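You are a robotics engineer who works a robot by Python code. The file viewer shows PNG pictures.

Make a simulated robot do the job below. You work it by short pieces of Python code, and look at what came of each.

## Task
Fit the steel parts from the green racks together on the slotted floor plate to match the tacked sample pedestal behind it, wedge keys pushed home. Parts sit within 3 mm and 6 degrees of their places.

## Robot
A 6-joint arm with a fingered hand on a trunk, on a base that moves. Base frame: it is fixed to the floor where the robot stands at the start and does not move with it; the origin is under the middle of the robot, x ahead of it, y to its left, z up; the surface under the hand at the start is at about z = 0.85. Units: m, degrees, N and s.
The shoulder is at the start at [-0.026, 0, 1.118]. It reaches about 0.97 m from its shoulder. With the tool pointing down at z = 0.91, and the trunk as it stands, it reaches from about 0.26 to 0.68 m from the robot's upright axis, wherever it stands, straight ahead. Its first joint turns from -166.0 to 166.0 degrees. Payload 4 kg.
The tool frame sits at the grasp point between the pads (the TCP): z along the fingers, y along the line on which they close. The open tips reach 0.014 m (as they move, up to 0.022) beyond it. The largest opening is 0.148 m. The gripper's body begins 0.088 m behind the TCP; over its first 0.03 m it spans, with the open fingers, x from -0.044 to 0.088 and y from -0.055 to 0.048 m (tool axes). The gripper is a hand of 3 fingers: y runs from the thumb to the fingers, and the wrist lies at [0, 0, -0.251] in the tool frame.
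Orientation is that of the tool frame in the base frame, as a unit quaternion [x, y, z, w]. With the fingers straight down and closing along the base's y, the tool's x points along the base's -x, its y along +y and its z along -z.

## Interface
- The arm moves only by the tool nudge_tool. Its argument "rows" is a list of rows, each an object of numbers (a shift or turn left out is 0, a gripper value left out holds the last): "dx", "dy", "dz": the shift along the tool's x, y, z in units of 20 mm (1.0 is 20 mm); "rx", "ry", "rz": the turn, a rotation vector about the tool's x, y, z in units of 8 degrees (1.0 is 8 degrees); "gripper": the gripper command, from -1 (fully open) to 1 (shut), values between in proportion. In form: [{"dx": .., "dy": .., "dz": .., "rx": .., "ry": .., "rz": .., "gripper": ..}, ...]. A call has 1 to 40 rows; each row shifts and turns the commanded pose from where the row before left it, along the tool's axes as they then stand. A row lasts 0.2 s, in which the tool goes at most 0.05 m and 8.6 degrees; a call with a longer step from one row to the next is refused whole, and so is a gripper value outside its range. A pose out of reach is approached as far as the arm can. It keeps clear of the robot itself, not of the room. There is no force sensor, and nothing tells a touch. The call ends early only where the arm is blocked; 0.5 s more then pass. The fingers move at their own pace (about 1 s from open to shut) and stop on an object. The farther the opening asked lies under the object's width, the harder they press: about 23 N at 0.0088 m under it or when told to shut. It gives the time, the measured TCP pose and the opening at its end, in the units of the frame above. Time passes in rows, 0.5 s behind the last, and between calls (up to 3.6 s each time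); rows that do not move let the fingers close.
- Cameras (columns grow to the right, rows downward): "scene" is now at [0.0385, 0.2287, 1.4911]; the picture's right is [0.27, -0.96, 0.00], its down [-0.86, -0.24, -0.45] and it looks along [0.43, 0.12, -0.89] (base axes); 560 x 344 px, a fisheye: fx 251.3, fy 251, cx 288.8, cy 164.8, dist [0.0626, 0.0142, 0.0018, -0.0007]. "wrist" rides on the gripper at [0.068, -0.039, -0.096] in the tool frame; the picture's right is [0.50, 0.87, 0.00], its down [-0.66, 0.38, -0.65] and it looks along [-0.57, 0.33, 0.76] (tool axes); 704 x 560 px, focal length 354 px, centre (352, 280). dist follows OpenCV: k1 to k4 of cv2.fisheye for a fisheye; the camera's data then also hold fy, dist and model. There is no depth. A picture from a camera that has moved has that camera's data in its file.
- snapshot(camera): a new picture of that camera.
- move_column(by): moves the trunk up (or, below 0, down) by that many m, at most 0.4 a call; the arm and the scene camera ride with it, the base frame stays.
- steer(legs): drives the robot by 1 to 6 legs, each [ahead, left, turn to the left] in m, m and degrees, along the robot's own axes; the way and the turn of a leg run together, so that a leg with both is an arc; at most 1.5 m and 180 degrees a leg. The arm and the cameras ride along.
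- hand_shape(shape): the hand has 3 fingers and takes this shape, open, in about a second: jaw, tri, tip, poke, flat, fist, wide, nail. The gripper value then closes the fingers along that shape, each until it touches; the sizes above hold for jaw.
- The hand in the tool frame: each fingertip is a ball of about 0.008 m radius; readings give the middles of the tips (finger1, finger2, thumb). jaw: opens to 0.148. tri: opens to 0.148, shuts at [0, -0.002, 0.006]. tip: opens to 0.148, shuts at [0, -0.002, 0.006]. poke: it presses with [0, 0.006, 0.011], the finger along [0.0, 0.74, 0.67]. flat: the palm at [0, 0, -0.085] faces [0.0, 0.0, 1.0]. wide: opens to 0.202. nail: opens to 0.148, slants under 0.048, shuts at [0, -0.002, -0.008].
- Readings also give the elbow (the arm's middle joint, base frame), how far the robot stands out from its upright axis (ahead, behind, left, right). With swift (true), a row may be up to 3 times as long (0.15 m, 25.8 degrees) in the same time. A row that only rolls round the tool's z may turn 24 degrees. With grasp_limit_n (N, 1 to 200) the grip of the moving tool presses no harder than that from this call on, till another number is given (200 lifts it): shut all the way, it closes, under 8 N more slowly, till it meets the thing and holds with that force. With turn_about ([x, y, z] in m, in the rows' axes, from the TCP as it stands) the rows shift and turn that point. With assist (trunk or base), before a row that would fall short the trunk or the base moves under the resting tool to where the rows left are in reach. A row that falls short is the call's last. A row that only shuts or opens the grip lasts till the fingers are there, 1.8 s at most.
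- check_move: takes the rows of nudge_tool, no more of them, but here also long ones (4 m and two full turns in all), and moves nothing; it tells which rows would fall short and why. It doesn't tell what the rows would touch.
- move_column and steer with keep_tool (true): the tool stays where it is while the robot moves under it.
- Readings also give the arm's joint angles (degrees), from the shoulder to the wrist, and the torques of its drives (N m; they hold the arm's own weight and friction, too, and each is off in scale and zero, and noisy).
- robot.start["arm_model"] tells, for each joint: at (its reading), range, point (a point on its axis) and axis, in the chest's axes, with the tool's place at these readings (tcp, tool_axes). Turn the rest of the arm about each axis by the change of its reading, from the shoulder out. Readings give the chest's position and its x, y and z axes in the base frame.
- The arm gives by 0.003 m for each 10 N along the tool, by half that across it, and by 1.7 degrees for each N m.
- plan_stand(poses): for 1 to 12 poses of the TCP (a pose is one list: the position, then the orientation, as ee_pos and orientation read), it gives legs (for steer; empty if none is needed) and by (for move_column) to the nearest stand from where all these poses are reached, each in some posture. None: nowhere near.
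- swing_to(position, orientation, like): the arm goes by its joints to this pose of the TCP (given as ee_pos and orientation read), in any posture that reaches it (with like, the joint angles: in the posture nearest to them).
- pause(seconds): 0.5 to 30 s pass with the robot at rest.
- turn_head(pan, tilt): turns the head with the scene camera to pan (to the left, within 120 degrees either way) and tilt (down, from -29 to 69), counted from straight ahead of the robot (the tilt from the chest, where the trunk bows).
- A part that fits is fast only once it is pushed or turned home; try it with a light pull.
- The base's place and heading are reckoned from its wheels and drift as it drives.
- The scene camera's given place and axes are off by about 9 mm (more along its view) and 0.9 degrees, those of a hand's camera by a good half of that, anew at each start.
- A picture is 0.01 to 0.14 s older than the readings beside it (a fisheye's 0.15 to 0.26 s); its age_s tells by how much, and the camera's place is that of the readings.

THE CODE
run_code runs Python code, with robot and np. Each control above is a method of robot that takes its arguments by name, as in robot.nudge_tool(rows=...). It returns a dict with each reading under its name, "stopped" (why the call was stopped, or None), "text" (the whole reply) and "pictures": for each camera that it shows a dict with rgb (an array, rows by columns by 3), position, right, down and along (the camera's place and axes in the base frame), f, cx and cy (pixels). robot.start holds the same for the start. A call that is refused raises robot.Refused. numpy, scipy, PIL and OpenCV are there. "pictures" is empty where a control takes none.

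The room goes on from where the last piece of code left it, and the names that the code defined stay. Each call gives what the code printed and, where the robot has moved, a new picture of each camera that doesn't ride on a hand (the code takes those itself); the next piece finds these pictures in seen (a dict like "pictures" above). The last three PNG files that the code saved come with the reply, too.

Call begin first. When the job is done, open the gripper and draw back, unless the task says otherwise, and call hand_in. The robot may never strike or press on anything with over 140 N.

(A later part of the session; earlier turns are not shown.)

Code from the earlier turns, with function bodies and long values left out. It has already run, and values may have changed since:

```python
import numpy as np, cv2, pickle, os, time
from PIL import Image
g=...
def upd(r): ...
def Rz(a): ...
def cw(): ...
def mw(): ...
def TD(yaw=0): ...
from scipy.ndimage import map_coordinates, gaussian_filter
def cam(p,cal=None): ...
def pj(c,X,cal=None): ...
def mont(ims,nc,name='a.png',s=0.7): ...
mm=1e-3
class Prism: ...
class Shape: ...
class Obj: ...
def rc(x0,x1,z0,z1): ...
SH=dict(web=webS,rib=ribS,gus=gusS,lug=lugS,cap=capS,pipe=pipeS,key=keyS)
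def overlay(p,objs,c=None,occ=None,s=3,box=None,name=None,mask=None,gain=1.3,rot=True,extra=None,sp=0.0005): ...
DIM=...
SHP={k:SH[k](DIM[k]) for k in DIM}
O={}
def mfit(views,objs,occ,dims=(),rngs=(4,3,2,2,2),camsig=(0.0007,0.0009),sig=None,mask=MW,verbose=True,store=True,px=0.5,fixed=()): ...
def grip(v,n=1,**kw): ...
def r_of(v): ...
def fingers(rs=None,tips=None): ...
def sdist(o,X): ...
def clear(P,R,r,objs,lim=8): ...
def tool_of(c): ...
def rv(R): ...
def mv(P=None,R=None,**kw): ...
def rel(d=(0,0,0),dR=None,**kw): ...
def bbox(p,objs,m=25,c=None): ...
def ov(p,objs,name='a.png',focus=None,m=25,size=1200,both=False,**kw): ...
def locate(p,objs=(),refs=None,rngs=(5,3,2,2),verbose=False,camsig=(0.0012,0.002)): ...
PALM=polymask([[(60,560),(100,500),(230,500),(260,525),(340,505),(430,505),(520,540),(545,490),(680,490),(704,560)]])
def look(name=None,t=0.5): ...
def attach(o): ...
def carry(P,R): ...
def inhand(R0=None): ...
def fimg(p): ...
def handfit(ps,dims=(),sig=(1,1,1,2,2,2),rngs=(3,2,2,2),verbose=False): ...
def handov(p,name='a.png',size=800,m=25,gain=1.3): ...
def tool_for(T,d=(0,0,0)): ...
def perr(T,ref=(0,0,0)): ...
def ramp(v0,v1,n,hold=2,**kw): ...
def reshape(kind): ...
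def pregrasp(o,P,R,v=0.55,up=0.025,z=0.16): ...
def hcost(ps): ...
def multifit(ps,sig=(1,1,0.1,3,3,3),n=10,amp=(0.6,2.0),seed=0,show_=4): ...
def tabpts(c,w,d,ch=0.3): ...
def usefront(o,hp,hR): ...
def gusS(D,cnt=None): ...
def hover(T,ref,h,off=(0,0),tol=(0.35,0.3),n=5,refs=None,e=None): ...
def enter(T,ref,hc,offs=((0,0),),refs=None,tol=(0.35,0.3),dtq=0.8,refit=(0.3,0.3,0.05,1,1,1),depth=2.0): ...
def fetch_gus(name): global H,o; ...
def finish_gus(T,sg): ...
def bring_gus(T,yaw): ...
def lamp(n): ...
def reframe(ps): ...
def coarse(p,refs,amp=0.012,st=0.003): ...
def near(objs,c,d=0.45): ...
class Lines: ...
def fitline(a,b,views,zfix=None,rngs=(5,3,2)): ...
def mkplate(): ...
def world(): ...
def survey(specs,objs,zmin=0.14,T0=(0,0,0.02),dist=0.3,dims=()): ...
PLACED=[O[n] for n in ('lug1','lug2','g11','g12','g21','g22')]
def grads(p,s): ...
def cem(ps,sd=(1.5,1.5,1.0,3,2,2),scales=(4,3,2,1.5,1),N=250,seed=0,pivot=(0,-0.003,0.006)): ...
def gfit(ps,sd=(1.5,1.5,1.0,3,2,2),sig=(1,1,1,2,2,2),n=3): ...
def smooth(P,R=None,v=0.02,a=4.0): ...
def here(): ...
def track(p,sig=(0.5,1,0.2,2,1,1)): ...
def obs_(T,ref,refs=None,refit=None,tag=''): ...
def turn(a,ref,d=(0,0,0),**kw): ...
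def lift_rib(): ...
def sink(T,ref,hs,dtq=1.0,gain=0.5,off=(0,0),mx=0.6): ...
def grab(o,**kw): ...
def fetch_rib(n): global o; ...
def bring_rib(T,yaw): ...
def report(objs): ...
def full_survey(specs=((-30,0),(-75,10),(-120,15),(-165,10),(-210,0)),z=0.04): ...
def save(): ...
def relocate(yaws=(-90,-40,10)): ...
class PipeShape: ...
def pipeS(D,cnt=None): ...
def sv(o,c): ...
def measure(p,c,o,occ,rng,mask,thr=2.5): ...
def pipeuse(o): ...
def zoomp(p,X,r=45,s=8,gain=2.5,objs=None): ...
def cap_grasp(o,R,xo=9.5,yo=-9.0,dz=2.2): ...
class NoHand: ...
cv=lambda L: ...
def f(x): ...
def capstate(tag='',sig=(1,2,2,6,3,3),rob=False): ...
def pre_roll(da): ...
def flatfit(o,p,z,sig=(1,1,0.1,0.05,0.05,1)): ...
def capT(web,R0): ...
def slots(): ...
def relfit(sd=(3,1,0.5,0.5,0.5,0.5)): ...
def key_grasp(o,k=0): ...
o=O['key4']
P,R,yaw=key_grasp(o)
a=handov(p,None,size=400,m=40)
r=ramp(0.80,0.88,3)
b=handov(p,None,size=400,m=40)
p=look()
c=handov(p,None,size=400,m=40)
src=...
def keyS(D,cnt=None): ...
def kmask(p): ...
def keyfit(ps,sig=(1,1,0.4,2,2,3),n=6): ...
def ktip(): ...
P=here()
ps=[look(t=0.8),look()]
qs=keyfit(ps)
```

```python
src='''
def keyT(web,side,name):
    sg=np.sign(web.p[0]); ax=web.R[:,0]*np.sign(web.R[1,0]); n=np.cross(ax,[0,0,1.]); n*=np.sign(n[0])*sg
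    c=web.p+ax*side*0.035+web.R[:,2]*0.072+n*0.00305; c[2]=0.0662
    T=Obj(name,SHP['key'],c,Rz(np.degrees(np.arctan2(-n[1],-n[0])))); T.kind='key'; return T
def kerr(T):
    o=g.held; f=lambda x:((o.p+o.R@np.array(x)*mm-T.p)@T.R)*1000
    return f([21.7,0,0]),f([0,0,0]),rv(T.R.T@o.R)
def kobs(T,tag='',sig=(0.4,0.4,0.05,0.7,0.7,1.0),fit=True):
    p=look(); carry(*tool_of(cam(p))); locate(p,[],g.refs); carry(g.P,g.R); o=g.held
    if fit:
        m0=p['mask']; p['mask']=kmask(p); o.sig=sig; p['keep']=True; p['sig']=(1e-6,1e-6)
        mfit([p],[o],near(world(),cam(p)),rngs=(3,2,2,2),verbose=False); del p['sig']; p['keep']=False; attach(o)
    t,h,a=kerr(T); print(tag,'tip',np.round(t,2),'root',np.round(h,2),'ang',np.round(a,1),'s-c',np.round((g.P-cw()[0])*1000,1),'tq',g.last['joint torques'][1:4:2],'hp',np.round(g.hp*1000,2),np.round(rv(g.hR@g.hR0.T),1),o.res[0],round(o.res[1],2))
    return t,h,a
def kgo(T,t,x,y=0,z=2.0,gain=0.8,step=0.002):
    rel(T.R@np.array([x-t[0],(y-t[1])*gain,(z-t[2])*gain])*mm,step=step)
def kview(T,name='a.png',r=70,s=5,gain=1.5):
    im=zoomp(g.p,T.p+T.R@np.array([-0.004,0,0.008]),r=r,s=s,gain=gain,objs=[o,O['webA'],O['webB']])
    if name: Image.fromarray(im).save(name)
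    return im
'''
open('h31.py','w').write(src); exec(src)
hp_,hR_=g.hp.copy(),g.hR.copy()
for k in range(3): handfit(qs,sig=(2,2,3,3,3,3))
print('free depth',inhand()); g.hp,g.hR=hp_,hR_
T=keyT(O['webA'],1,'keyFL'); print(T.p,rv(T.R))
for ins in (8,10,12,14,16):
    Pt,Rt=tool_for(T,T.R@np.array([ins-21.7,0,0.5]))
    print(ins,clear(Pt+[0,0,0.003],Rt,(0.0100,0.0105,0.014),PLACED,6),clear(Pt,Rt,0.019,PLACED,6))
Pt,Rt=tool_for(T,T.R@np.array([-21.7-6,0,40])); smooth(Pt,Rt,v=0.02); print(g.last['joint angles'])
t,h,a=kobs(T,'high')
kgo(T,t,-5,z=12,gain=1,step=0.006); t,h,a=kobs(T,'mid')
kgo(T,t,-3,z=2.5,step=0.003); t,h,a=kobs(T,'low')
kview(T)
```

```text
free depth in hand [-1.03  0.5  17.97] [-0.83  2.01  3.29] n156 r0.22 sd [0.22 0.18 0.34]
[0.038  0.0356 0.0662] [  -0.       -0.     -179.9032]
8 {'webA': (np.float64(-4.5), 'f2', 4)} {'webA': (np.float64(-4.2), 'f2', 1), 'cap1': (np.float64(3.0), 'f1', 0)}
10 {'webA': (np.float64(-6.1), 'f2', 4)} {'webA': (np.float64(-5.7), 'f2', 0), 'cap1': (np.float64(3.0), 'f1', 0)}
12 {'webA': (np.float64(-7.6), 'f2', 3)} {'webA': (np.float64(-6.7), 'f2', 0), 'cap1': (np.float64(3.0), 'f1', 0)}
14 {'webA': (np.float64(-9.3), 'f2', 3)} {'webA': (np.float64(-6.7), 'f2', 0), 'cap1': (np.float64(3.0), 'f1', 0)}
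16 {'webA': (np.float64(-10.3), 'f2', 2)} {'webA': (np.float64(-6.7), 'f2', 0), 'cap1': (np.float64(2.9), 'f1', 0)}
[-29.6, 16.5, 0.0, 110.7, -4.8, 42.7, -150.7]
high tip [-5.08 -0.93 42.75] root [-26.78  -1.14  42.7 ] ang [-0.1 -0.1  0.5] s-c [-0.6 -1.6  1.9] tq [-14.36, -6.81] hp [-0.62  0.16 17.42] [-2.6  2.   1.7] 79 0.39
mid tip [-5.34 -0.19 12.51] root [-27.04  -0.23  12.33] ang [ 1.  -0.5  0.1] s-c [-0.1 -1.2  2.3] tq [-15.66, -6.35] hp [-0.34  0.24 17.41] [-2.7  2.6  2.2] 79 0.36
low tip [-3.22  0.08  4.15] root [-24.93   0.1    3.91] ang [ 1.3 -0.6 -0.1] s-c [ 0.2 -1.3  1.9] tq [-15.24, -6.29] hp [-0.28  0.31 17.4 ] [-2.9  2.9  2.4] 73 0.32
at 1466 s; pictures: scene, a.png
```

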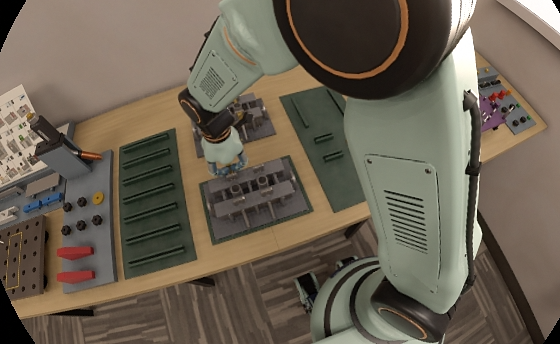

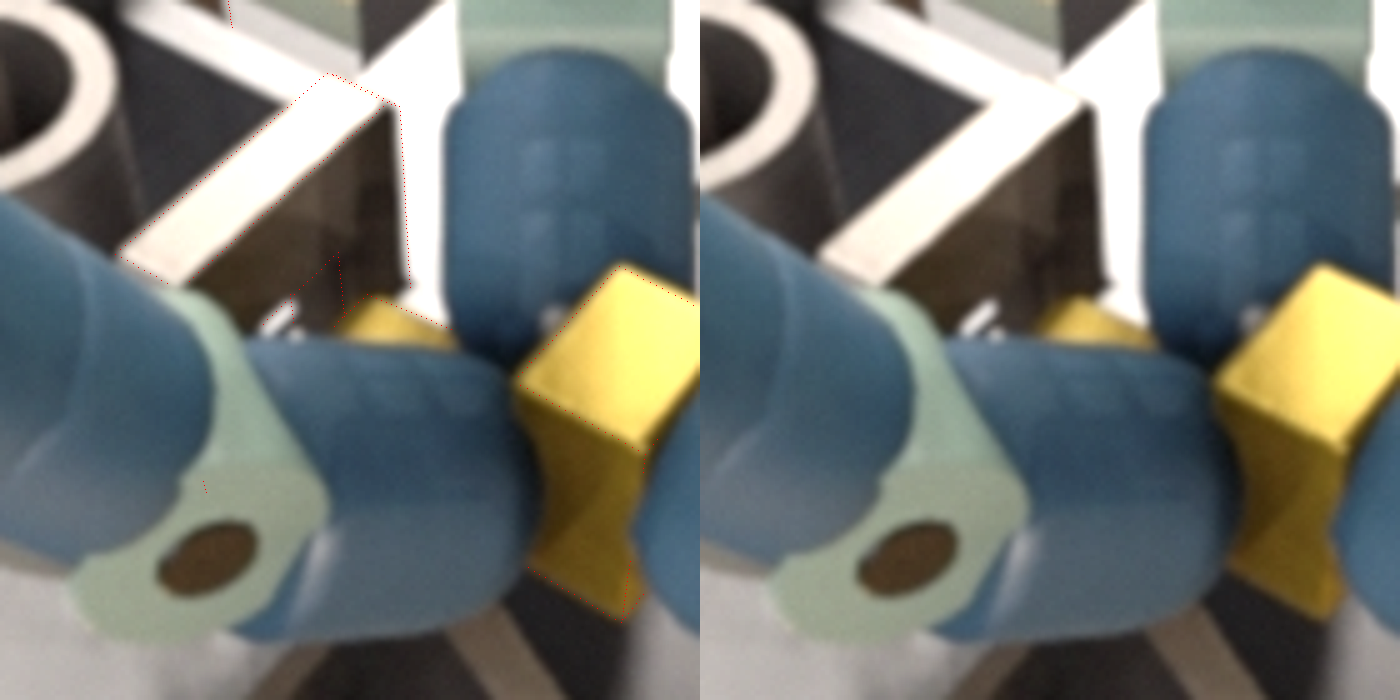

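```python
rel(T.R@np.array([-0.004,0,0.002]),step=0.002); rel([0,0,0.05],step=0.008)
p=look(); qs=keyfit([p],sig=(0.5,0.5,0.1,1,1,1.5),n=3)
TK=Obj('rack',SHP['key'],[0.1334,-0.3368,-0.0027],Rz(128))
Pt,Rt=tool_for(TK,(0,0,20)); smooth([Pt[0],Pt[1],0.135],Rt,v=0.025); smooth(Pt,Rt,v=0.015)
def rackobs(tag):
    p=look(); carry(*tool_of(cam(p))); locate(p,[],[q for q in near(world(),cam(p)) if q is not o]); carry(g.P,g.R); e,a=perr(TK); print(tag,np.round(e,1),np.round(a,1),g.last['joint torques'][1]); return e
e=rackobs('above'); rel([0,0,(3.5-e[2])*mm],step=0.004); e=rackobs('near')
rel([0,0,(0.3-e[2])*mm],step=0.001); e=rackobs('down')
ramp(0.88,0.55,12); g.held=None
def keyflat(o,p,z=-0.0027):
    x=o.R[:,0]; R0=Rz(np.degrees(np.arctan2(x[1],x[0]))); p0=np.r_[o.p[:2],z]; res=[]; p['keep']=True; p['sig']=(1e-6,1e-6); rs=np.random.RandomState(0)
    for k in range(6):
        o.p=p0+np.r_[rs.randn(2)*0.001*(k>0),0]; o.R=Rz(rs.randn()*3*(k>0))@R0; o.sig=(2,2,0.1,0.05,0.05,4)
        mfit([p],[o],near(world(),cam(p)),rngs=(6,4,3,2,2),verbose=False); res.append((o.res[0]/(o.res[1]+0.3),o.p.copy(),o.R.copy(),o.res))
    res.sort(key=lambda r:-r[0]); o.p,o.R,o.res=res[0][1:]; del p['sig']; p['keep']=False
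    print(o.name,np.round(o.p*1000,1),np.round(rv(o.R),1),o.res)
p=look(); locate(p,[],[q for q in near(world(),cam(p)) if q is not o]); keyflat(o,p)
ov(p,[o],focus=[o],m=70,size=700,both=True)
```

```text
55.2 in hand [-0.48  0.1  17.39] [-2.59  2.12  2.48] n81 r0.40 sd [0.13 0.11 0.1 ]
54.9 in hand [-0.41  0.1  17.38] [-2.52  2.28  2.49] n82 r0.37 sd [0.13 0.11 0.1 ]
54.9 in hand [-0.46  0.07 17.39] [-2.44  2.21  2.64] n82 r0.39 sd [0.13 0.11 0.1 ]
above [ 3.2 -0.8 23.2] [-0.1  0.   0.4] -17.98
near [-0.1 -1.   3.7] [-0.2 -0.1  0.1] -18.11
down [ 1.9 -0.9  1.1] [-0.1  0.1  0.4] -16.89
key4 [ 135.6 -336.3   -2.6] [  0.   -0.  124.5] (203, 0.36407814462107196)
at 1484 s; pictures: scene, a.png
```

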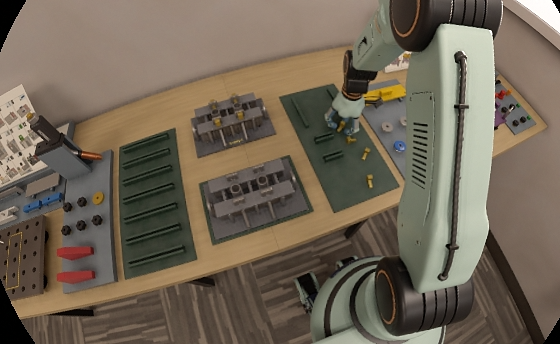

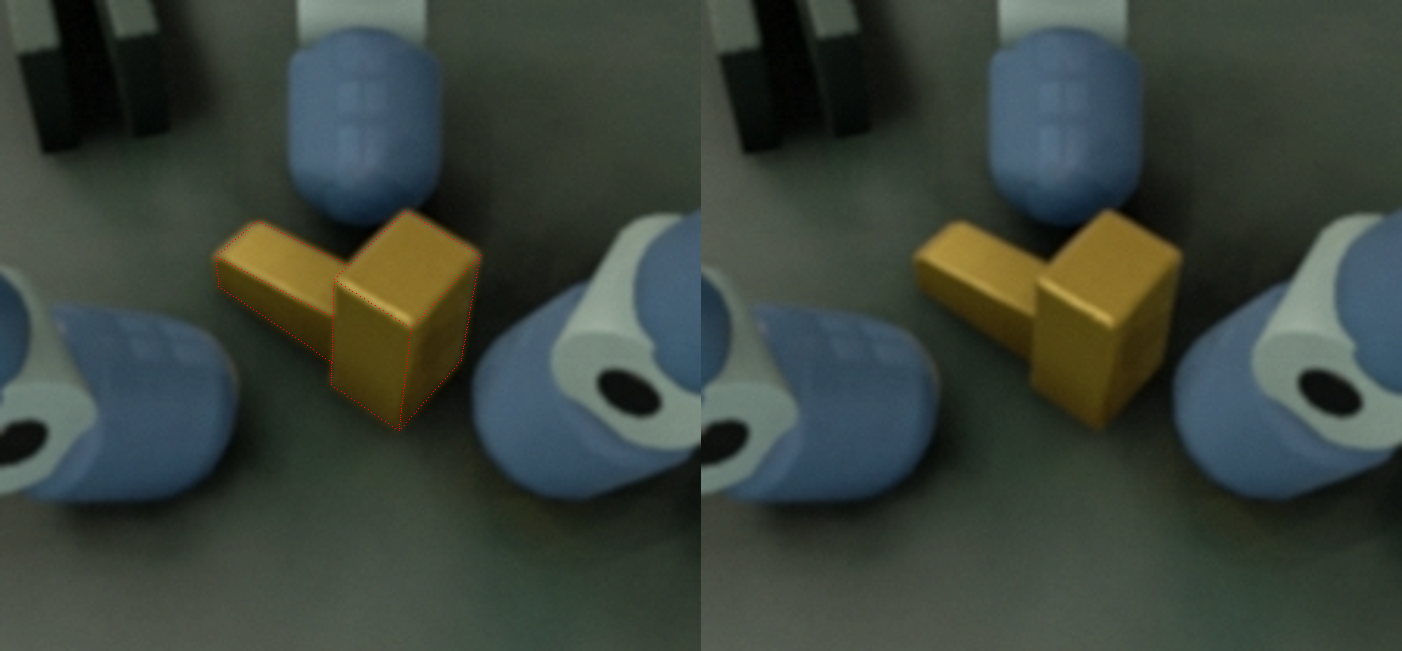

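```python
def key_grasp(o,k=0,yf=11.5,zf=17.3):
    yaw=np.degrees(np.arctan2(o.R[1,0],o.R[0,0]))-90+360*k; R=TD(yaw)
    return o.p-R@np.array([0,yf,zf])*mm,R,yaw
def keyservo(o,want=(0,11.5,17.3),n=4):
    for k in range(n+1):
        p=look(); locate(p,[],[q for q in near(world(),cam(p)) if q is not o]); keyflat(o,p); g.hR0=g.R.T@o.R; attach(o); g.held=None
        d=g.hp*1000-want; x=g.hR@[1.,0,0]; a=np.degrees(np.arctan2(-x[0],x[1])); print('  rel',np.round(g.hp*1000,2),'yaw',round(a,2))
        if (abs(d)<[0.45,0.6,0.8]).all() and abs(a)<1.2 or k==n: break
        assert abs(d).max()<13
        dR=Rz(-a) if abs(a)>1.2 else np.eye(3); R1=dR@g.R
        rel((o.p-R1@np.array(want)*mm-g.P)*0.9,dR,step=0.003)
    attach(o); g.hpre=g.hp.copy(); return p
p=keyservo(o)
ims=[]
for v0,v1,n in ((0.55,0.78,10),(0.78,0.86,3),(0.86,0.94,3)):
    r=ramp(v0,v1,n); print(v1,r['gripper_width'],r['fingertips'])
    p=look(); p['mask']=kmask(p); gfit([p],n=1,sd=(1,2,0.7,3,3,4),sig=(1,1,0.4,2,2,3)); ims.append(handov(p,None,size=400,m=40))
mont([cv2.resize(x,(1000,440)) for x in ims],1,'a.png',1)
```

```text
key4 [ 135.6 -336.3   -2.6] [  0.   -0.  124.5] (205, 0.38005337522222093)
  rel [-1.43  0.82 18.25] yaw 6.48
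key4 [ 135.3 -336.1   -2.6] [  0.   -0.  124.7] (200, 0.4437161706479425)
  rel [ 0.95  9.46 17.99] yaw -0.23
key4 [ 135.3 -336.1   -2.6] [  0.   -0.  124.4] (179, 0.37681899583225376)
  rel [ 0.07 11.13 16.78] yaw 0.01
0.78 0.0189 [[0.0131, 0.0061, 0.004], [-0.0131, 0.0049, 0.0044], [-0.0002, -0.0124, 0.0038]]
86.0 in hand [-0.97  5.62 16.29] [ 0.44 -2.59 -1.52] n114 r0.28 sd [0.26 0.21 0.31]
0.86 0.0193 [[0.0118, 0.0049, 0.003], [-0.0116, 0.0058, 0.0028], [0.0001, -0.0109, 0.0016]]
77.0 in hand [-1.62  6.67 16.1 ] [ 2.74 -3.25 -1.53] n105 r0.29 sd [0.28 0.22 0.32]
0.94 0.019 [[0.012, 0.0048, 0.0037], [-0.0116, 0.0058, 0.0028], [0.0001, -0.0109, 0.0016]]
79.0 in hand [-1.23  6.72 15.6 ] [ 2.89 -2.85 -0.7 ] n105 r0.21 sd [0.28 0.22 0.33]
at 1495 s; pictures: scene, a.png
```

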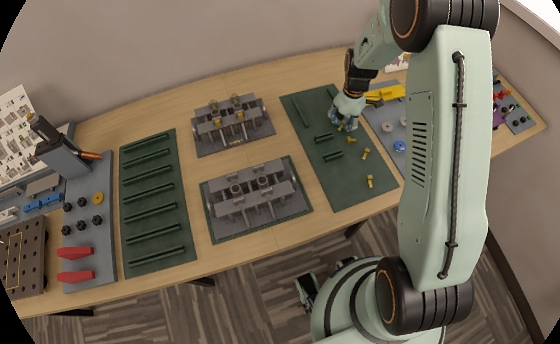

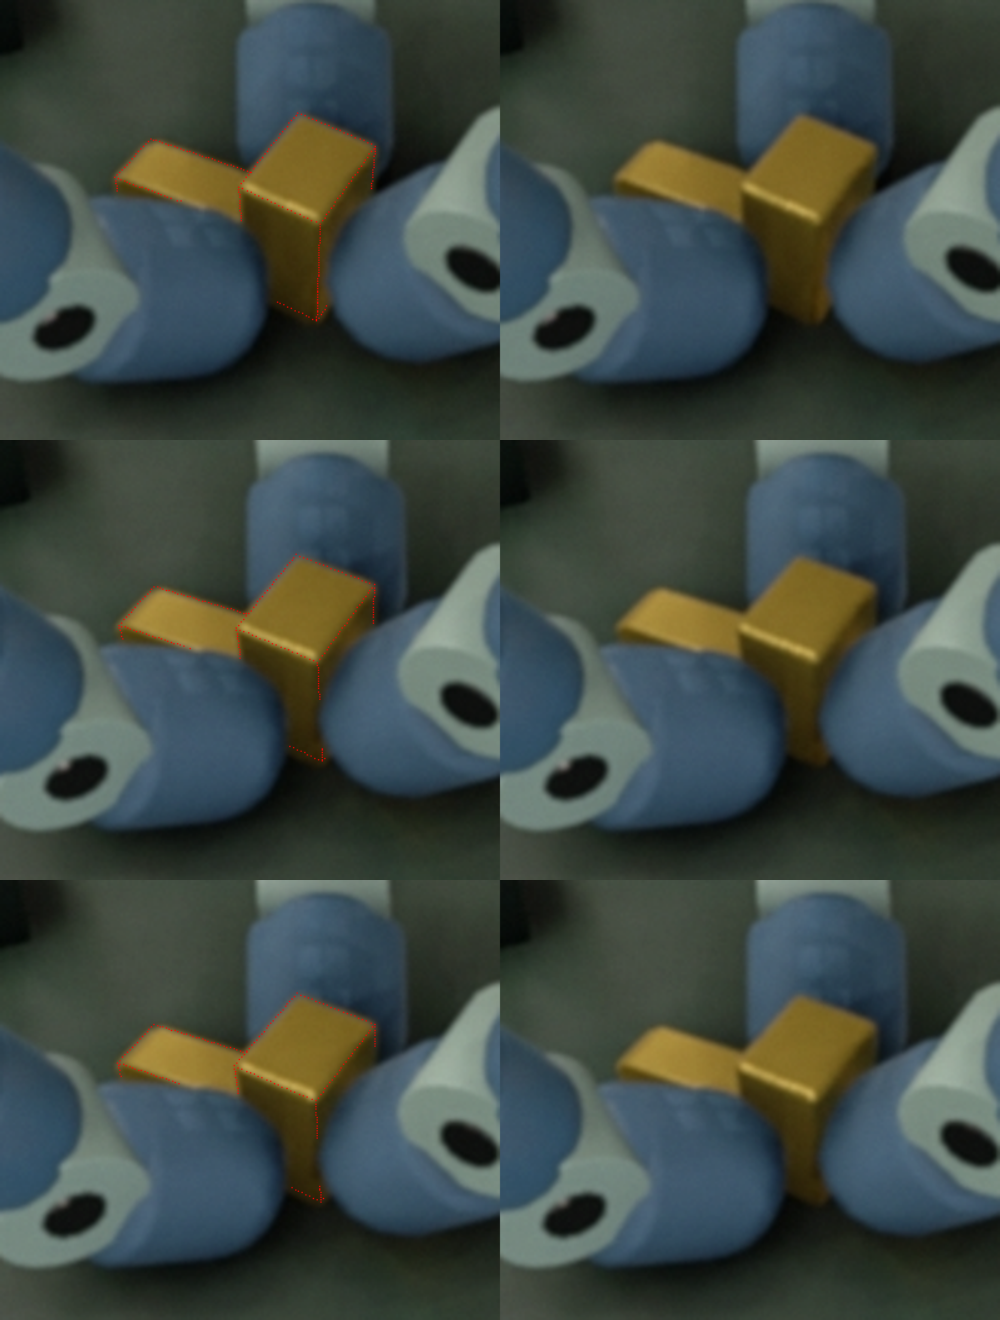

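```python
def cleart(P,R,tips,objs,lim=6):
    C,Rr=fingers(tips=np.array(tips)); X=C@R.T+P; out={}
    for q in objs:
        d=sdist(q,X)-Rr; k=d.argmin()
        if d[k]<lim*mm: out[q.name]=(float(round(d[k]*1000,1)),['f1','f2','th'][k//24],int(k%24))
    return out
rel([0,0,0.008],step=0.002); p=look(); qs=keyfit([p],sig=(1,1,0.7,2,2,3)); ps=[p]
P=here(); smooth([P[0],P[1],0.125],v=0.02)
smooth([0.10,-0.12,0.125],TD(60),v=0.025); ps=[look(t=0.8),look()]
qs=keyfit(ps,sig=(1,1,1,2,2,3)); print(ktip()); handov(qs[0],'b.png',size=600,m=25)
T=keyT(O['webA'],1,'keyFL')
for ins in (8,10,12,14):
    Pt,Rt=tool_for(T,T.R@np.array([ins-21.7,0,0.5]))
    print(ins,cleart(Pt,Rt,g.last['fingertips'],PLACED),clear(Pt,Rt,0.020,PLACED,6))
Pt,Rt=tool_for(T,T.R@np.array([-21.7-6,0,40])); smooth(Pt,Rt,v=0.02); print(g.last['joint angles'],rv(Rt@TD(90).T))
t,h,a=kobs(T,'high')
kgo(T,t,-5,z=12,gain=1,step=0.006); t,h,a=kobs(T,'mid')
kgo(T,t,-2.5,z=2.0,step=0.003); t,h,a=kobs(T,'low')
kview(T,gain=1.2)
```

```text
81.8 in hand [-0.67  6.39 14.95] [ 2.87 -2.63 -0.26] n107 r0.20 sd [0.32 0.26 0.41]
81.7 in hand [-0.49  6.39 14.9 ] [ 2.81 -2.17  0.02] n106 r0.16 sd [0.31 0.26 0.41]
81.7 in hand [-0.52  6.39 14.92] [ 2.82 -2.21 -0.01] n106 r0.16 sd [0.31 0.26 0.41]
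157.1 in hand [-2.14  6.54 16.23] [ 4.15 -4.07  0.53] n210 r0.30 sd [0.3  0.24 0.38]
157.1 in hand [-2.17  6.56 16.25] [ 4.14 -4.15  0.48] n209 r0.29 sd [0.3  0.24 0.38]
157.1 in hand [-2.02  6.43 16.08] [ 4.26 -4.07  0.66] n210 r0.30 sd [0.3  0.24 0.38]
[-2.24 28.31 13.77]
8 {'webA': (2.3, 'f2', 5), 'cap1': (5.0, 'f1', 0)} {'webA': (np.float64(1.7), 'f2', 2), 'cap1': (np.float64(2.5), 'f2', 0)}
10 {'webA': (0.6, 'f2', 5), 'cap1': (5.0, 'f1', 0)} {'webA': (np.float64(0.0), 'f2', 1), 'cap1': (np.float64(2.5), 'f2', 0)}
12 {'webA': (-1.0, 'f2', 4), 'cap1': (5.0, 'f1', 0)} {'webA': (np.float64(-1.7), 'f2', 1), 'cap1': (np.float64(2.5), 'f2', 0)}
14 {'webA': (-2.8, 'f2', 4), 'cap1': (4.9, 'f1', 0)} {'webA': (np.float64(-3.3), 'f2', 0), 'cap1': (np.float64(2.4), 'f2', 0)}
[-29.9, 20.2, 0.0, 104.5, -6.2, 50.2, -147.9] [-1.6415  1.4144  0.5697]
high tip [-6.11 -1.14 43.19] root [-27.81  -1.5   43.11] ang [-0.3 -0.2  0.9] s-c [ 1.  -1.   2.3] tq [-15.99, -6.67] hp [-1.88  6.61 16.24] [ 3.7 -4.2 -0.2] 105 0.45
mid tip [-4.28  0.47 12.3 ] root [-25.98   0.12  12.07] ang [-0.5 -0.6  0.9] s-c [ 0.5 -1.6  2.5] tq [-16.58, -6.54] hp [-2.01  6.74 16.24] [ 3.3 -4.4 -0.2] 108 0.41
low tip [-2.21 -0.45  3.53] root [-23.92  -0.81   3.32] ang [-0.4 -0.5  1. ] s-c [ 0.1 -1.   2. ] tq [-16.42, -6.31] hp [-1.99  6.7  16.24] [ 3.4 -4.4 -0.2] 106 0.4
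at 1510 s; pictures: scene, b.png, a.png
```

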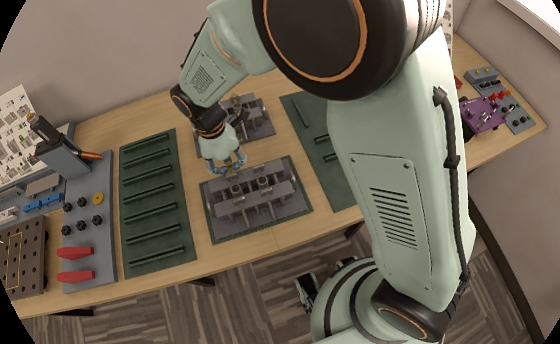

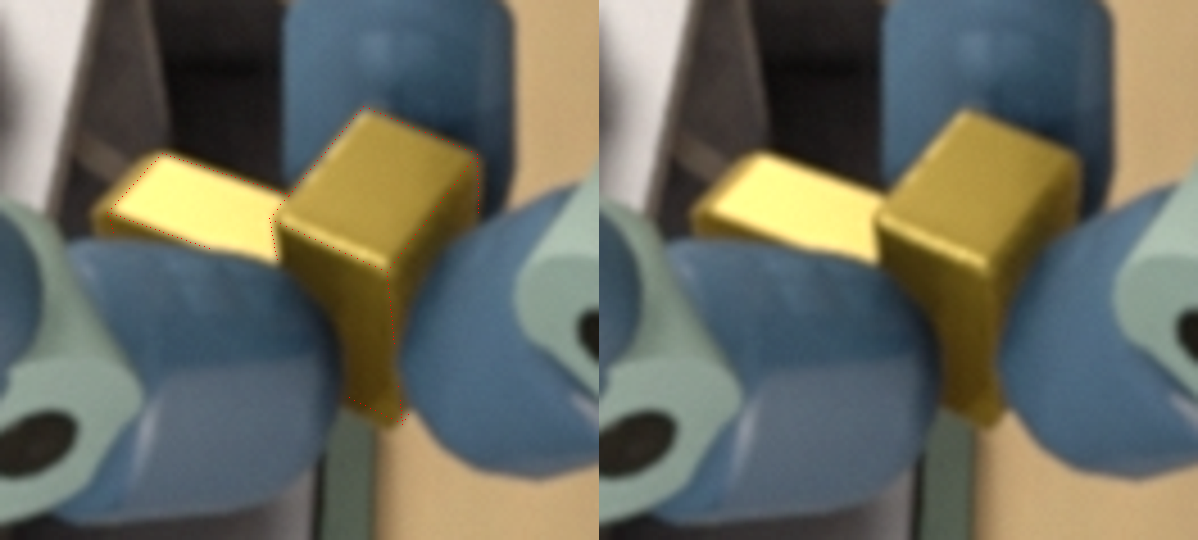

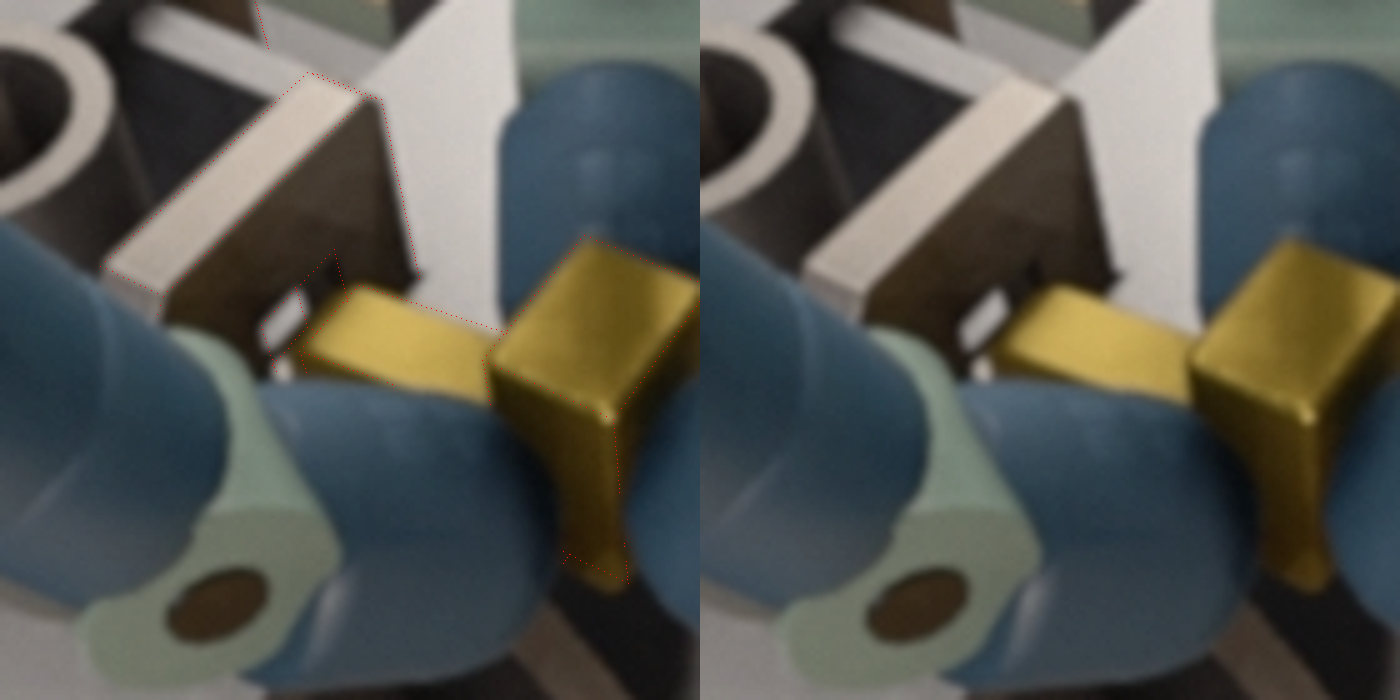

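```python
def khover(T,t,x,y,z,n=4,tol=0.3):
    for k in range(n):
        if abs(t[1]-y)<tol and abs(t[2]-z)<0.8 and abs(t[0]-x)<1: break
        kgo(T,t,x if abs(t[0]-x)>0.7 else t[0],y,z if abs(t[2]-z)>0.6 else t[2],gain=0.75); t,h,a=kobs(T,'hover')
    return t
def kfeed(T,t,xs,y,z,lag=1.3):
    xc=t[0]
    for x in xs:
        rel(T.R@np.array([x-xc,np.clip((y-t[1])*0.4,-0.3,0.3),np.clip((z-t[2])*0.4,-0.4,0.4)])*mm,step=0.001); xc=x; t,h,a=kobs(T,'feed %.1f'%x); g.xc=xc
        if t[0]<x-lag: print('lags'); return False,t
    return True,t
t=khover(T,t,-1.8,0.45,1.6)
ok,t=kfeed(T,t,[-0.3,1.2,2.7,4.2],0.45,1.6)
kview(T,gain=1.2)
```

```text
hover tip [-2.46  0.66  1.67] root [-24.16   0.32   1.62] ang [-0.5 -0.1  0.9] s-c [ 0.2 -1.5  1.7] tq [-16.37, -6.44] hp [-1.98  6.56 16.24] [ 3.8 -4.5 -0.2] 103 0.46
feed -0.3 tip [-1.31  1.18  1.43] root [-23.03   0.93   1.47] ang [-0.5  0.1  0.7] s-c [ 1.2 -2.2  1.6] tq [-16.39, -6.34] hp [-1.98  6.46 16.24] [ 4.1 -4.4  0. ] 104 0.38
feed 1.2 tip [-0.98 -0.36  2.02] root [-22.69  -0.46   2.34] ang [-0.7  0.8  0.3] s-c [ 2.1 -1.1  2.4] tq [-16.18, -6.28] hp [-2.04  6.2  16.23] [ 4.8 -4.6  0.5] 102 0.41
lags
at 1514 s; pictures: scene, a.png
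```

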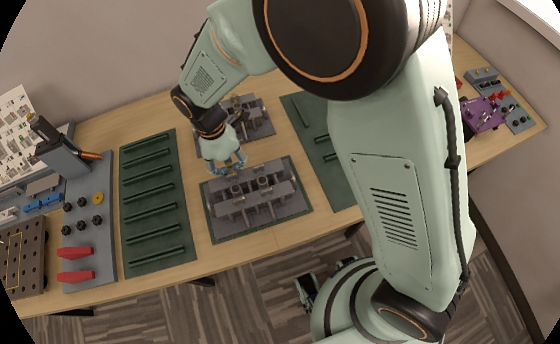

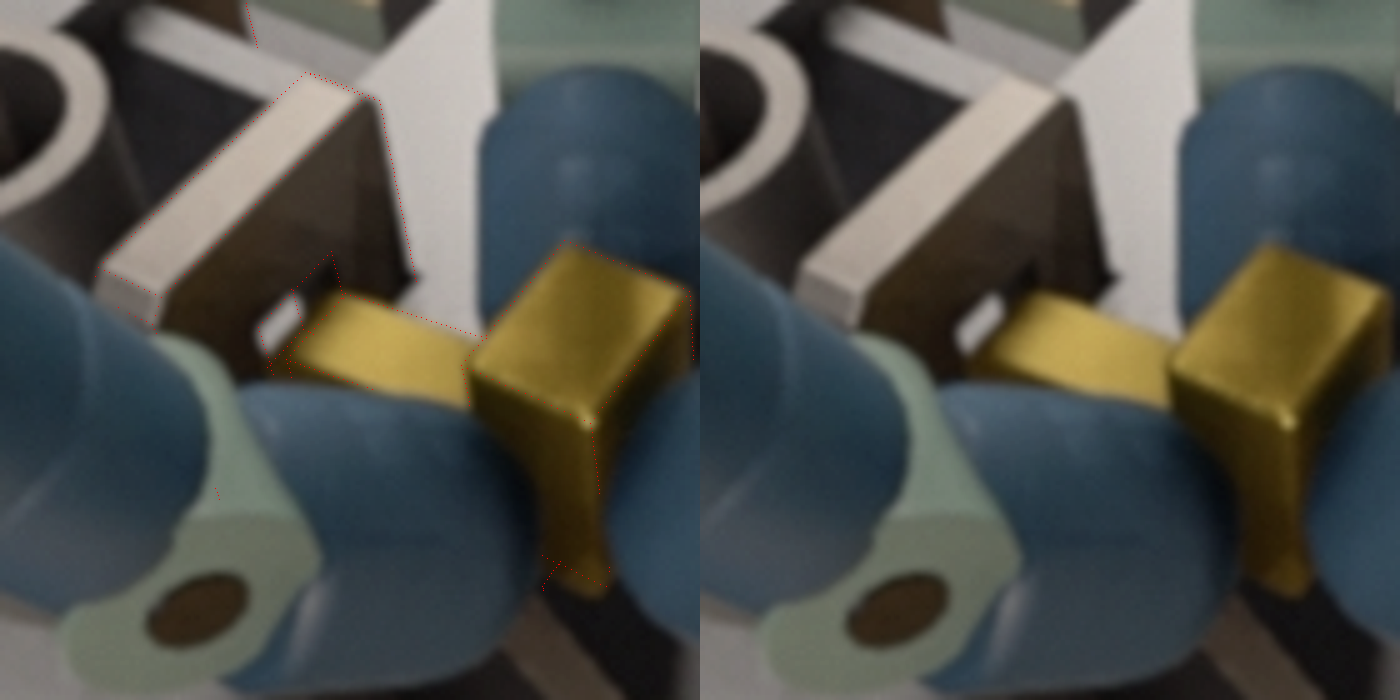

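```python
rel(T.R@np.array([-0.0035,0,0]),step=0.001); t,h,a=kobs(T,'back')
src='''
def keyS(D,cnt=None):
    c=D['c']
    return Shape([Prism([rc(-D['hl'],0,0,D['hh'])],D['hw']),Prism([[(0,0),(D['bl'],0),(D['bl'],D['b1']-c),(D['bl']-c,D['b1']),(0,D['b0'])]],D['bw'])],cnt,sp=1.0,minlen=1.2)
SH['key']=keyS
'''
open('h32.py','w').write(src); exec(src); DIM['key'].update(c=1.3,bl=22.2,b1=6.6); reshape('key')
# calibrate on rack pictures where the keys lay flat
ks=[O[k] for k in ('key1','key2','key3')]; k4=Obj('k4',SHP['key'],np.array([133.4,-336.8,-2.5])*mm,Rz(127.9)); k4.kind='key'
for q in ks+[k4]: q.sig=(0.5,0.5,0.3,0.05,0.05,1)
for v in g.rackviews: v['keep']=True; v['sig']=(1e-5,1e-5)
mfit(g.rackviews,ks+[k4],ks+[k4],dims=[('key',k) for k in DIM['key']],rngs=(2,2,2,2))
reshape('key')
ims=[cv2.resize(overlay(v,[q],s=8,box=bbox(v,[q],8),gain=1.4),(440,400)) for v in g.rackviews[:3]+g.rackviews[6:] for q in (ks[1],ks[2],k4)]
mont(ims,3,'a.png',1)
```

```text
back tip [-3.11 -0.71  2.07] root [-24.82  -0.69   2.06] ang [-0.5 -0.  -0.1] s-c [ 0.9 -0.9  2.1] tq [-16.57, -6.26] hp [-2.03  6.4  16.24] [ 4.  -4.5  0.8] 104 0.45
n 4570 med 0.31
key1 [ -71.3 -324.    -2.6] rot [0. 0. 0.] sd [0.05 0.03 0.1 ] [0.05 0.05 0.14] 847 0.28
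key2 [  14.1 -360.1   -2.7] rot [ 0. -0. -0.] sd [0.04 0.04 0.1 ] [0.05 0.05 0.18] 828 0.31
key3 [  74.2 -334.9   -2.4] rot [-0. -0. -0.] sd [0.03 0.04 0.09] [0.05 0.05 0.11] 1413 0.32
k4 [ 133.4 -336.8   -2.1] rot [ 0.  -0.  -0.1] sd [0.03 0.04 0.09] [0.05 0.05 0.12] 1482 0.32
key.hl=10.73(0.04) key.hw=13.54(0.04) key.hh=21.05(0.09) key.bl=21.83(0.05) key.bw=8.07(0.03) key.b0=9.94(0.13) key.b1=5.79(0.11) key.c=0.11(0.07)
at 1516 s; pictures: scene, a.png
```

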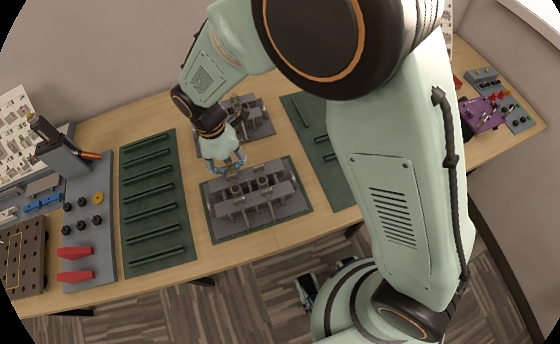

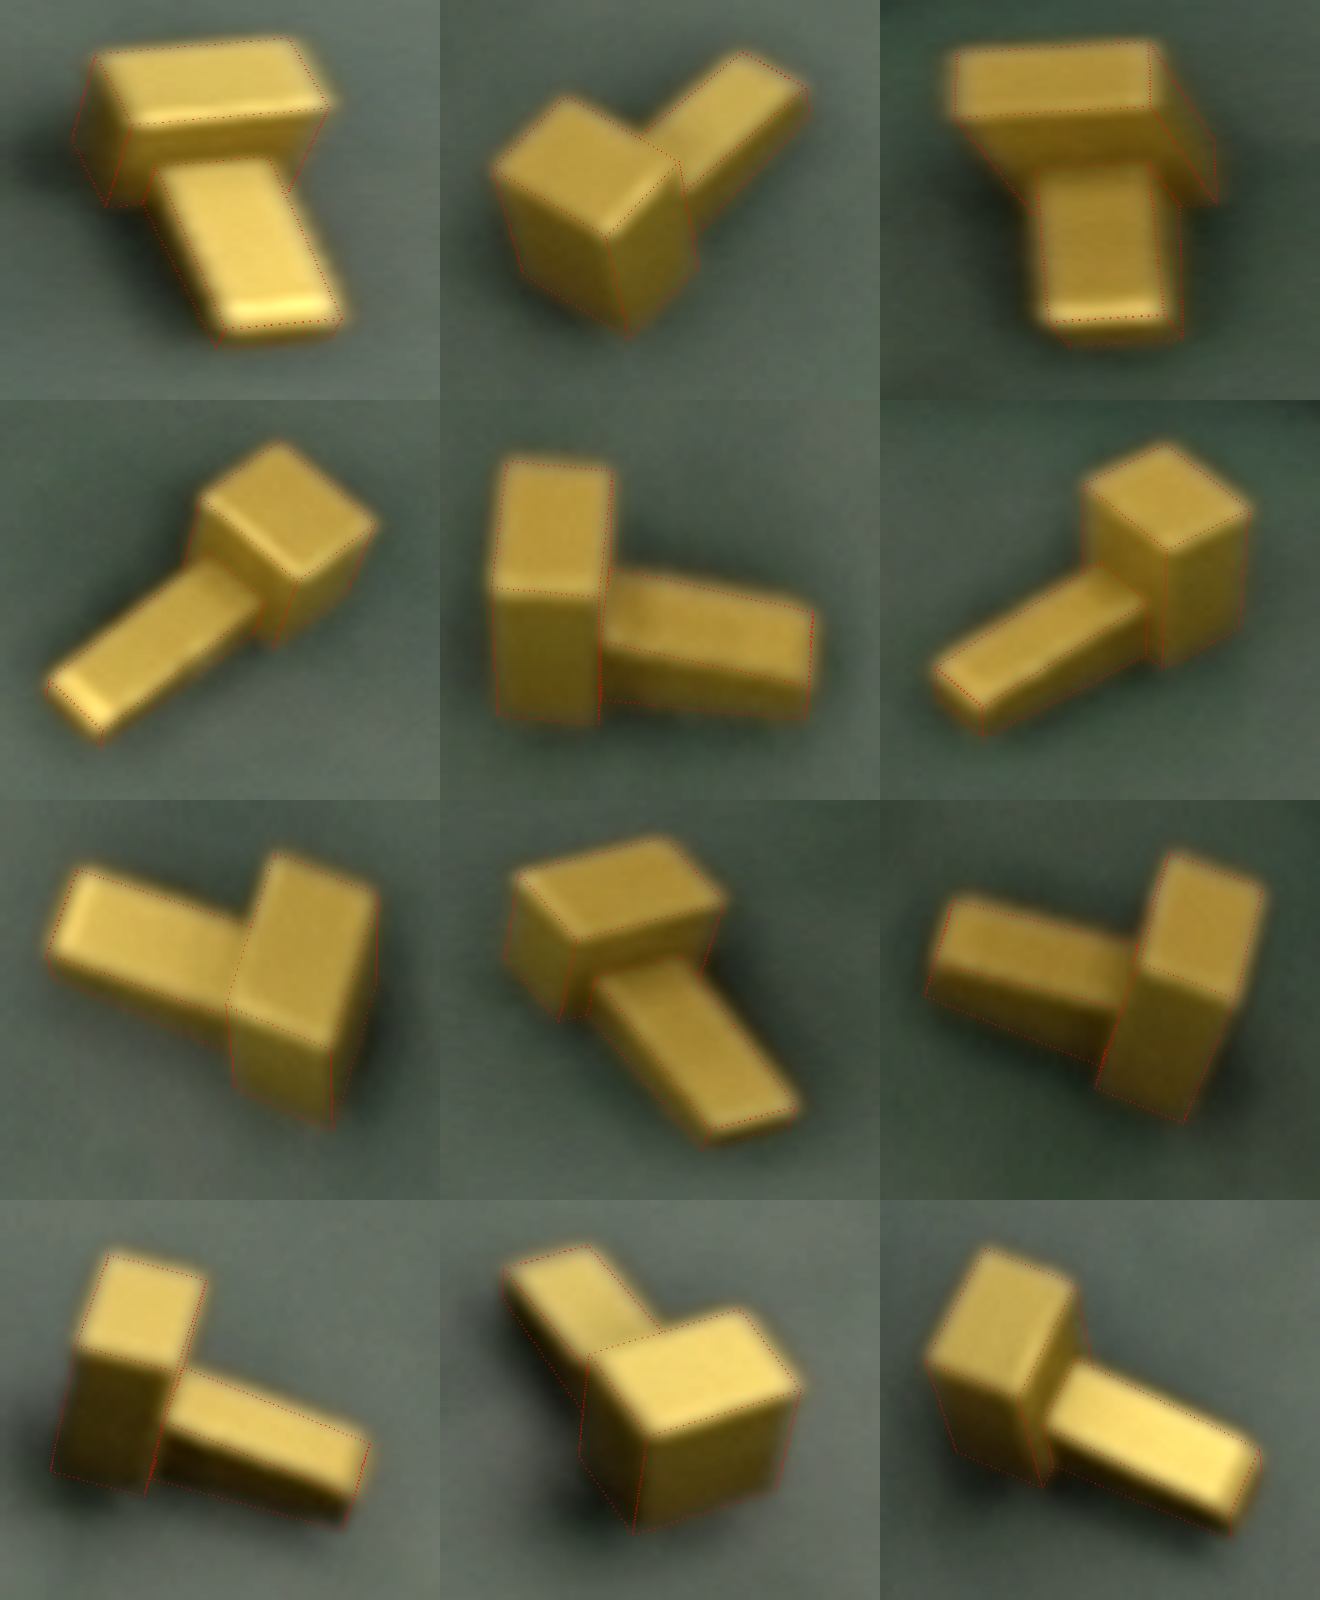

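```python
DIM['key'].update(c=1.5,bl=22.0,b1=6.7,b0=9.9); reshape('key')
def keyuse(o): o.use=o.shape.X[:,0]<0.0195
keyuse(o)
pp=[g.p]+ps; qs=[dict(rgb=p['rgb'],fl=fimg(p),mask=kmask(p)) for p in pp]
hp_,hR_=g.hp.copy(),g.hR.copy(); los=(hp_-g.HT)/(hp_-g.HT)[2]
def gripx(): return (g.hp+g.hR@np.array([-0.002,0,0.0125]))*1000
for q in ([qs[0]],qs[1:]):
  for z in (14,15,16,17):
    g.hp=hp_+los*(z*mm-hp_[2]); g.hR=hR_.copy()
    for k in range(3): handfit(q,sig=(1,1,0.01,3,3,3))
    print(z,inhand()[:-22],round(hcost(q)[0],1),'grip',gripx().round(2),'tip',ktip())
g.hp,g.hR=hp_,hR_
print([p['tips'] for p in pp])
```

```text
14 in hand [-0.11  4.14 14.  ] [ 7.07 -3.57  2.47] n83 r0. 55.8 grip [0.21 3.09 1.4 ] tip [-1.02 26.01 12.62]
15 in hand [-1.22  4.5  15.  ] [ 7.35 -4.84  1.42] n83 r0. 59.4 grip [-0.66  3.51  2.4 ] tip [-1.68 26.38 13.74]
16 in hand [-2.01  5.08 16.  ] [ 7.11 -5.07  1.04] n85 r0. 63.5 grip [-1.41  4.04  3.41] tip [-2.3  26.96 14.65]
17 in hand [-2.78  5.66 17.  ] [ 6.88 -5.33  0.68] n87 r0. 65.0 grip [-2.14  4.57  4.41] tip [-2.93 27.54 15.57]
14 in hand [-0.27  4.4  14.  ] [ 7.27 -3.07  3.21] n193 r0. 144.1 grip [-0.04  3.39  1.39] tip [-1.48 26.25 12.69]
15 in hand [-1.03  4.96 15.  ] [ 7.04 -3.25  2.79] n188 r0. 148.9 grip [-0.77  3.9   2.4 ] tip [-2.08 26.82 13.61]
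16 in hand [-1.93  5.51 16.  ] [ 6.88 -3.85  2.12] n173 r0. 150.0 grip [-1.56  4.42  3.4 ] tip [-2.69 27.38 14.55]
17 in hand [-2.81  5.97 17.  ] [ 6.96 -4.42  1.64] n169 r0. 150.0 grip [-2.33  4.9   4.4 ] tip [-3.36 27.85 15.59]
[[[0.0121, 0.0064, 0.0043], [-0.011, 0.0054, 0.0035], [0.0004, -0.0112, 0.0028]], [[0.0121, 0.0064, 0.0043], [-0.0119, 0.0049, 0.0029], [0.0004, -0.0112, 0.0028]], [[0.0121, 0.0064, 0.0043], [-0.0119, 0.0049, 0.0029], [0.0004, -0.0112, 0.0028]]]
at 1516 s; pictures: none, as the robot has not moved
```

```python
o.use=np.ones(len(o.shape.X),bool)
g.kfit=False
_kobs=kobs
def kobs(T,tag='',sig=(0.4,0.4,0.05,0.7,0.7,1.0),fit=None): return _kobs(T,tag,sig,g.kfit if fit is None else fit)
t,h,a=kobs(T,'now')
t=khover(T,t,-2.6,-1.3,1.7,n=5)
ok,t=kfeed(T,t,[-1.2,0.3,1.8,3.3],-1.3,1.7,lag=1.5)
kview(T,gain=1.2)
```

```text
now tip [-3.07 -0.71  2.06] root [-24.79  -0.68   2.05] ang [-0.5 -0.  -0.1] s-c [ 0.9 -0.9  2.1] tq [-16.37, -6.34] hp [-2.03  6.4  16.24] [ 4.  -4.5  0.8] 169 0.16
hover tip [-3.09 -0.71  2.07] root [-24.81  -0.68   2.06] ang [-0.5 -0.  -0.1] s-c [ 0.9 -1.3  2.1] tq [-16.37, -6.35] hp [-2.03  6.4  16.24] [ 4.  -4.5  0.8] 169 0.16
hover tip [-3.37 -1.26  1.94] root [-25.09  -1.24   1.94] ang [-0.5  0.  -0. ] s-c [ 1.2 -1.2  2. ] tq [-16.42, -6.14] hp [-2.03  6.4  16.24] [ 4.  -4.5  0.8] 169 0.16
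feed -1.2 tip [-1.49 -0.82  1.68] root [-23.21  -0.8    1.67] ang [-0.5 -0.  -0. ] s-c [ 1.5 -1.7  1.8] tq [-16.3, -6.5] hp [-2.03  6.4  16.24] [ 4.  -4.5  0.8] 169 0.16
feed 0.3 tip [ 0.04 -1.35  1.39] root [-21.68  -1.33   1.38] ang [-0.6 -0.  -0. ] s-c [ 1.4 -1.3  1.5] tq [-16.28, -6.37] hp [-2.03  6.4  16.24] [ 4.  -4.5  0.8] 169 0.16
feed 1.8 tip [ 1.6  -1.23  1.79] root [-20.12  -1.2    1.77] ang [-0.5 -0.1 -0. ] s-c [ 1.4 -1.4  1.8] tq [-15.94, -5.81] hp [-2.03  6.4  16.24] [ 4.  -4.5  0.8] 169 0.16
feed 3.3 tip [ 2.3  -1.63  1.61] root [-19.42  -1.62   1.53] ang [-0.5 -0.2  0. ] s-c [ 2.2 -1.   1.6] tq [-16.03, -5.91] hp [-2.03  6.4  16.24] [ 4.  -4.5  0.8] 169 0.16
at 1522 s; pictures: scene, a.png
```

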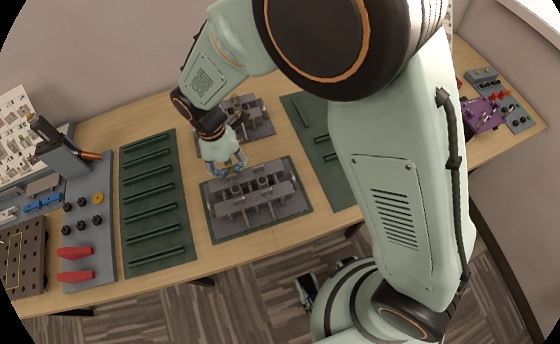

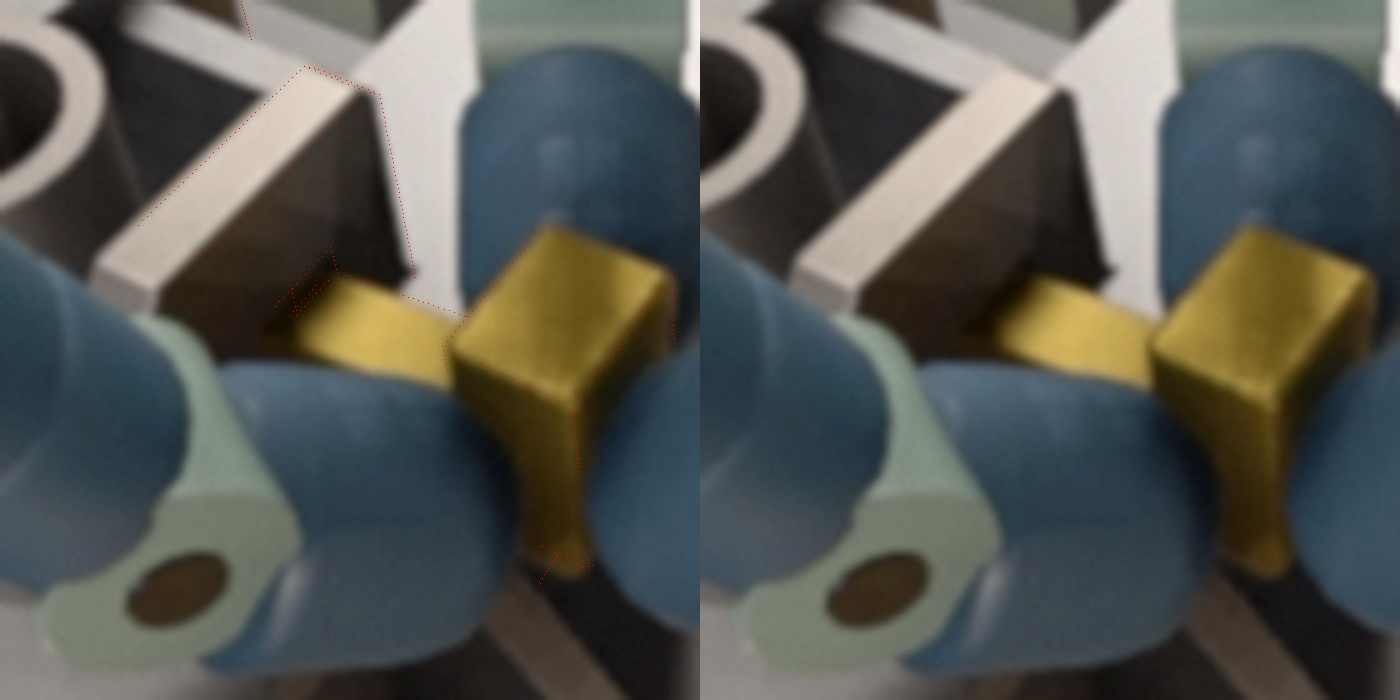

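```python
t=np.array([g.xc,t[1],t[2]])
ok,t=kfeed(T,t,[4.8,6.3,7.8,9.3,10.3],-1.3,1.2,lag=2.2)
print(cleart(g.P,g.R,g.last['fingertips'],PLACED),clear(g.P,g.R,0.020,PLACED,6))
kview(T,gain=1.2)
```

```text
feed 4.8 tip [ 4.29 -1.36  1.44] root [-17.43  -1.32   1.36] ang [-0.5 -0.2 -0.1] s-c [ 1.7 -1.2  1.6] tq [-15.87, -5.89] hp [-2.03  6.4  16.24] [ 4.  -4.5  0.8] 169 0.16
feed 6.3 tip [ 5.45 -1.22  1.28] root [-16.27  -1.18   1.22] ang [-0.6 -0.1 -0.1] s-c [ 2.  -1.4  1.5] tq [-15.57, -5.55] hp [-2.03  6.4  16.24] [ 4.  -4.5  0.8] 169 0.16
feed 7.8 tip [ 6.56 -1.34  1.73] root [-15.16  -1.32   1.67] ang [-0.5 -0.2 -0. ] s-c [ 2.4 -1.2  2. ] tq [-16.13, -6.09] hp [-2.03  6.4  16.24] [ 4.  -4.5  0.8] 169 0.16
feed 9.3 tip [ 8.29 -1.33  1.31] root [-13.43  -1.3    1.25] ang [-0.5 -0.1 -0. ] s-c [ 2.2 -1.2  1.8] tq [-15.6, -5.89] hp [-2.03  6.4  16.24] [ 4.  -4.5  0.8] 169 0.16
feed 10.3 tip [ 9.34 -1.25  1.07] root [-12.38  -1.23   1.04] ang [-0.6 -0.1 -0. ] s-c [ 2.1 -1.3  1.7] tq [-16.01, -5.85] hp [-2.03  6.4  16.24] [ 4.  -4.5  0.8] 169 0.16
{'webA': (1.3, 'f2', 4), 'cap1': (4.7, 'f2', 0)} {'webA': (np.float64(1.1), 'f2', 1), 'cap1': (np.float64(3.1), 'f2', 0)}
at 1528 s; pictures: scene, a.png
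```

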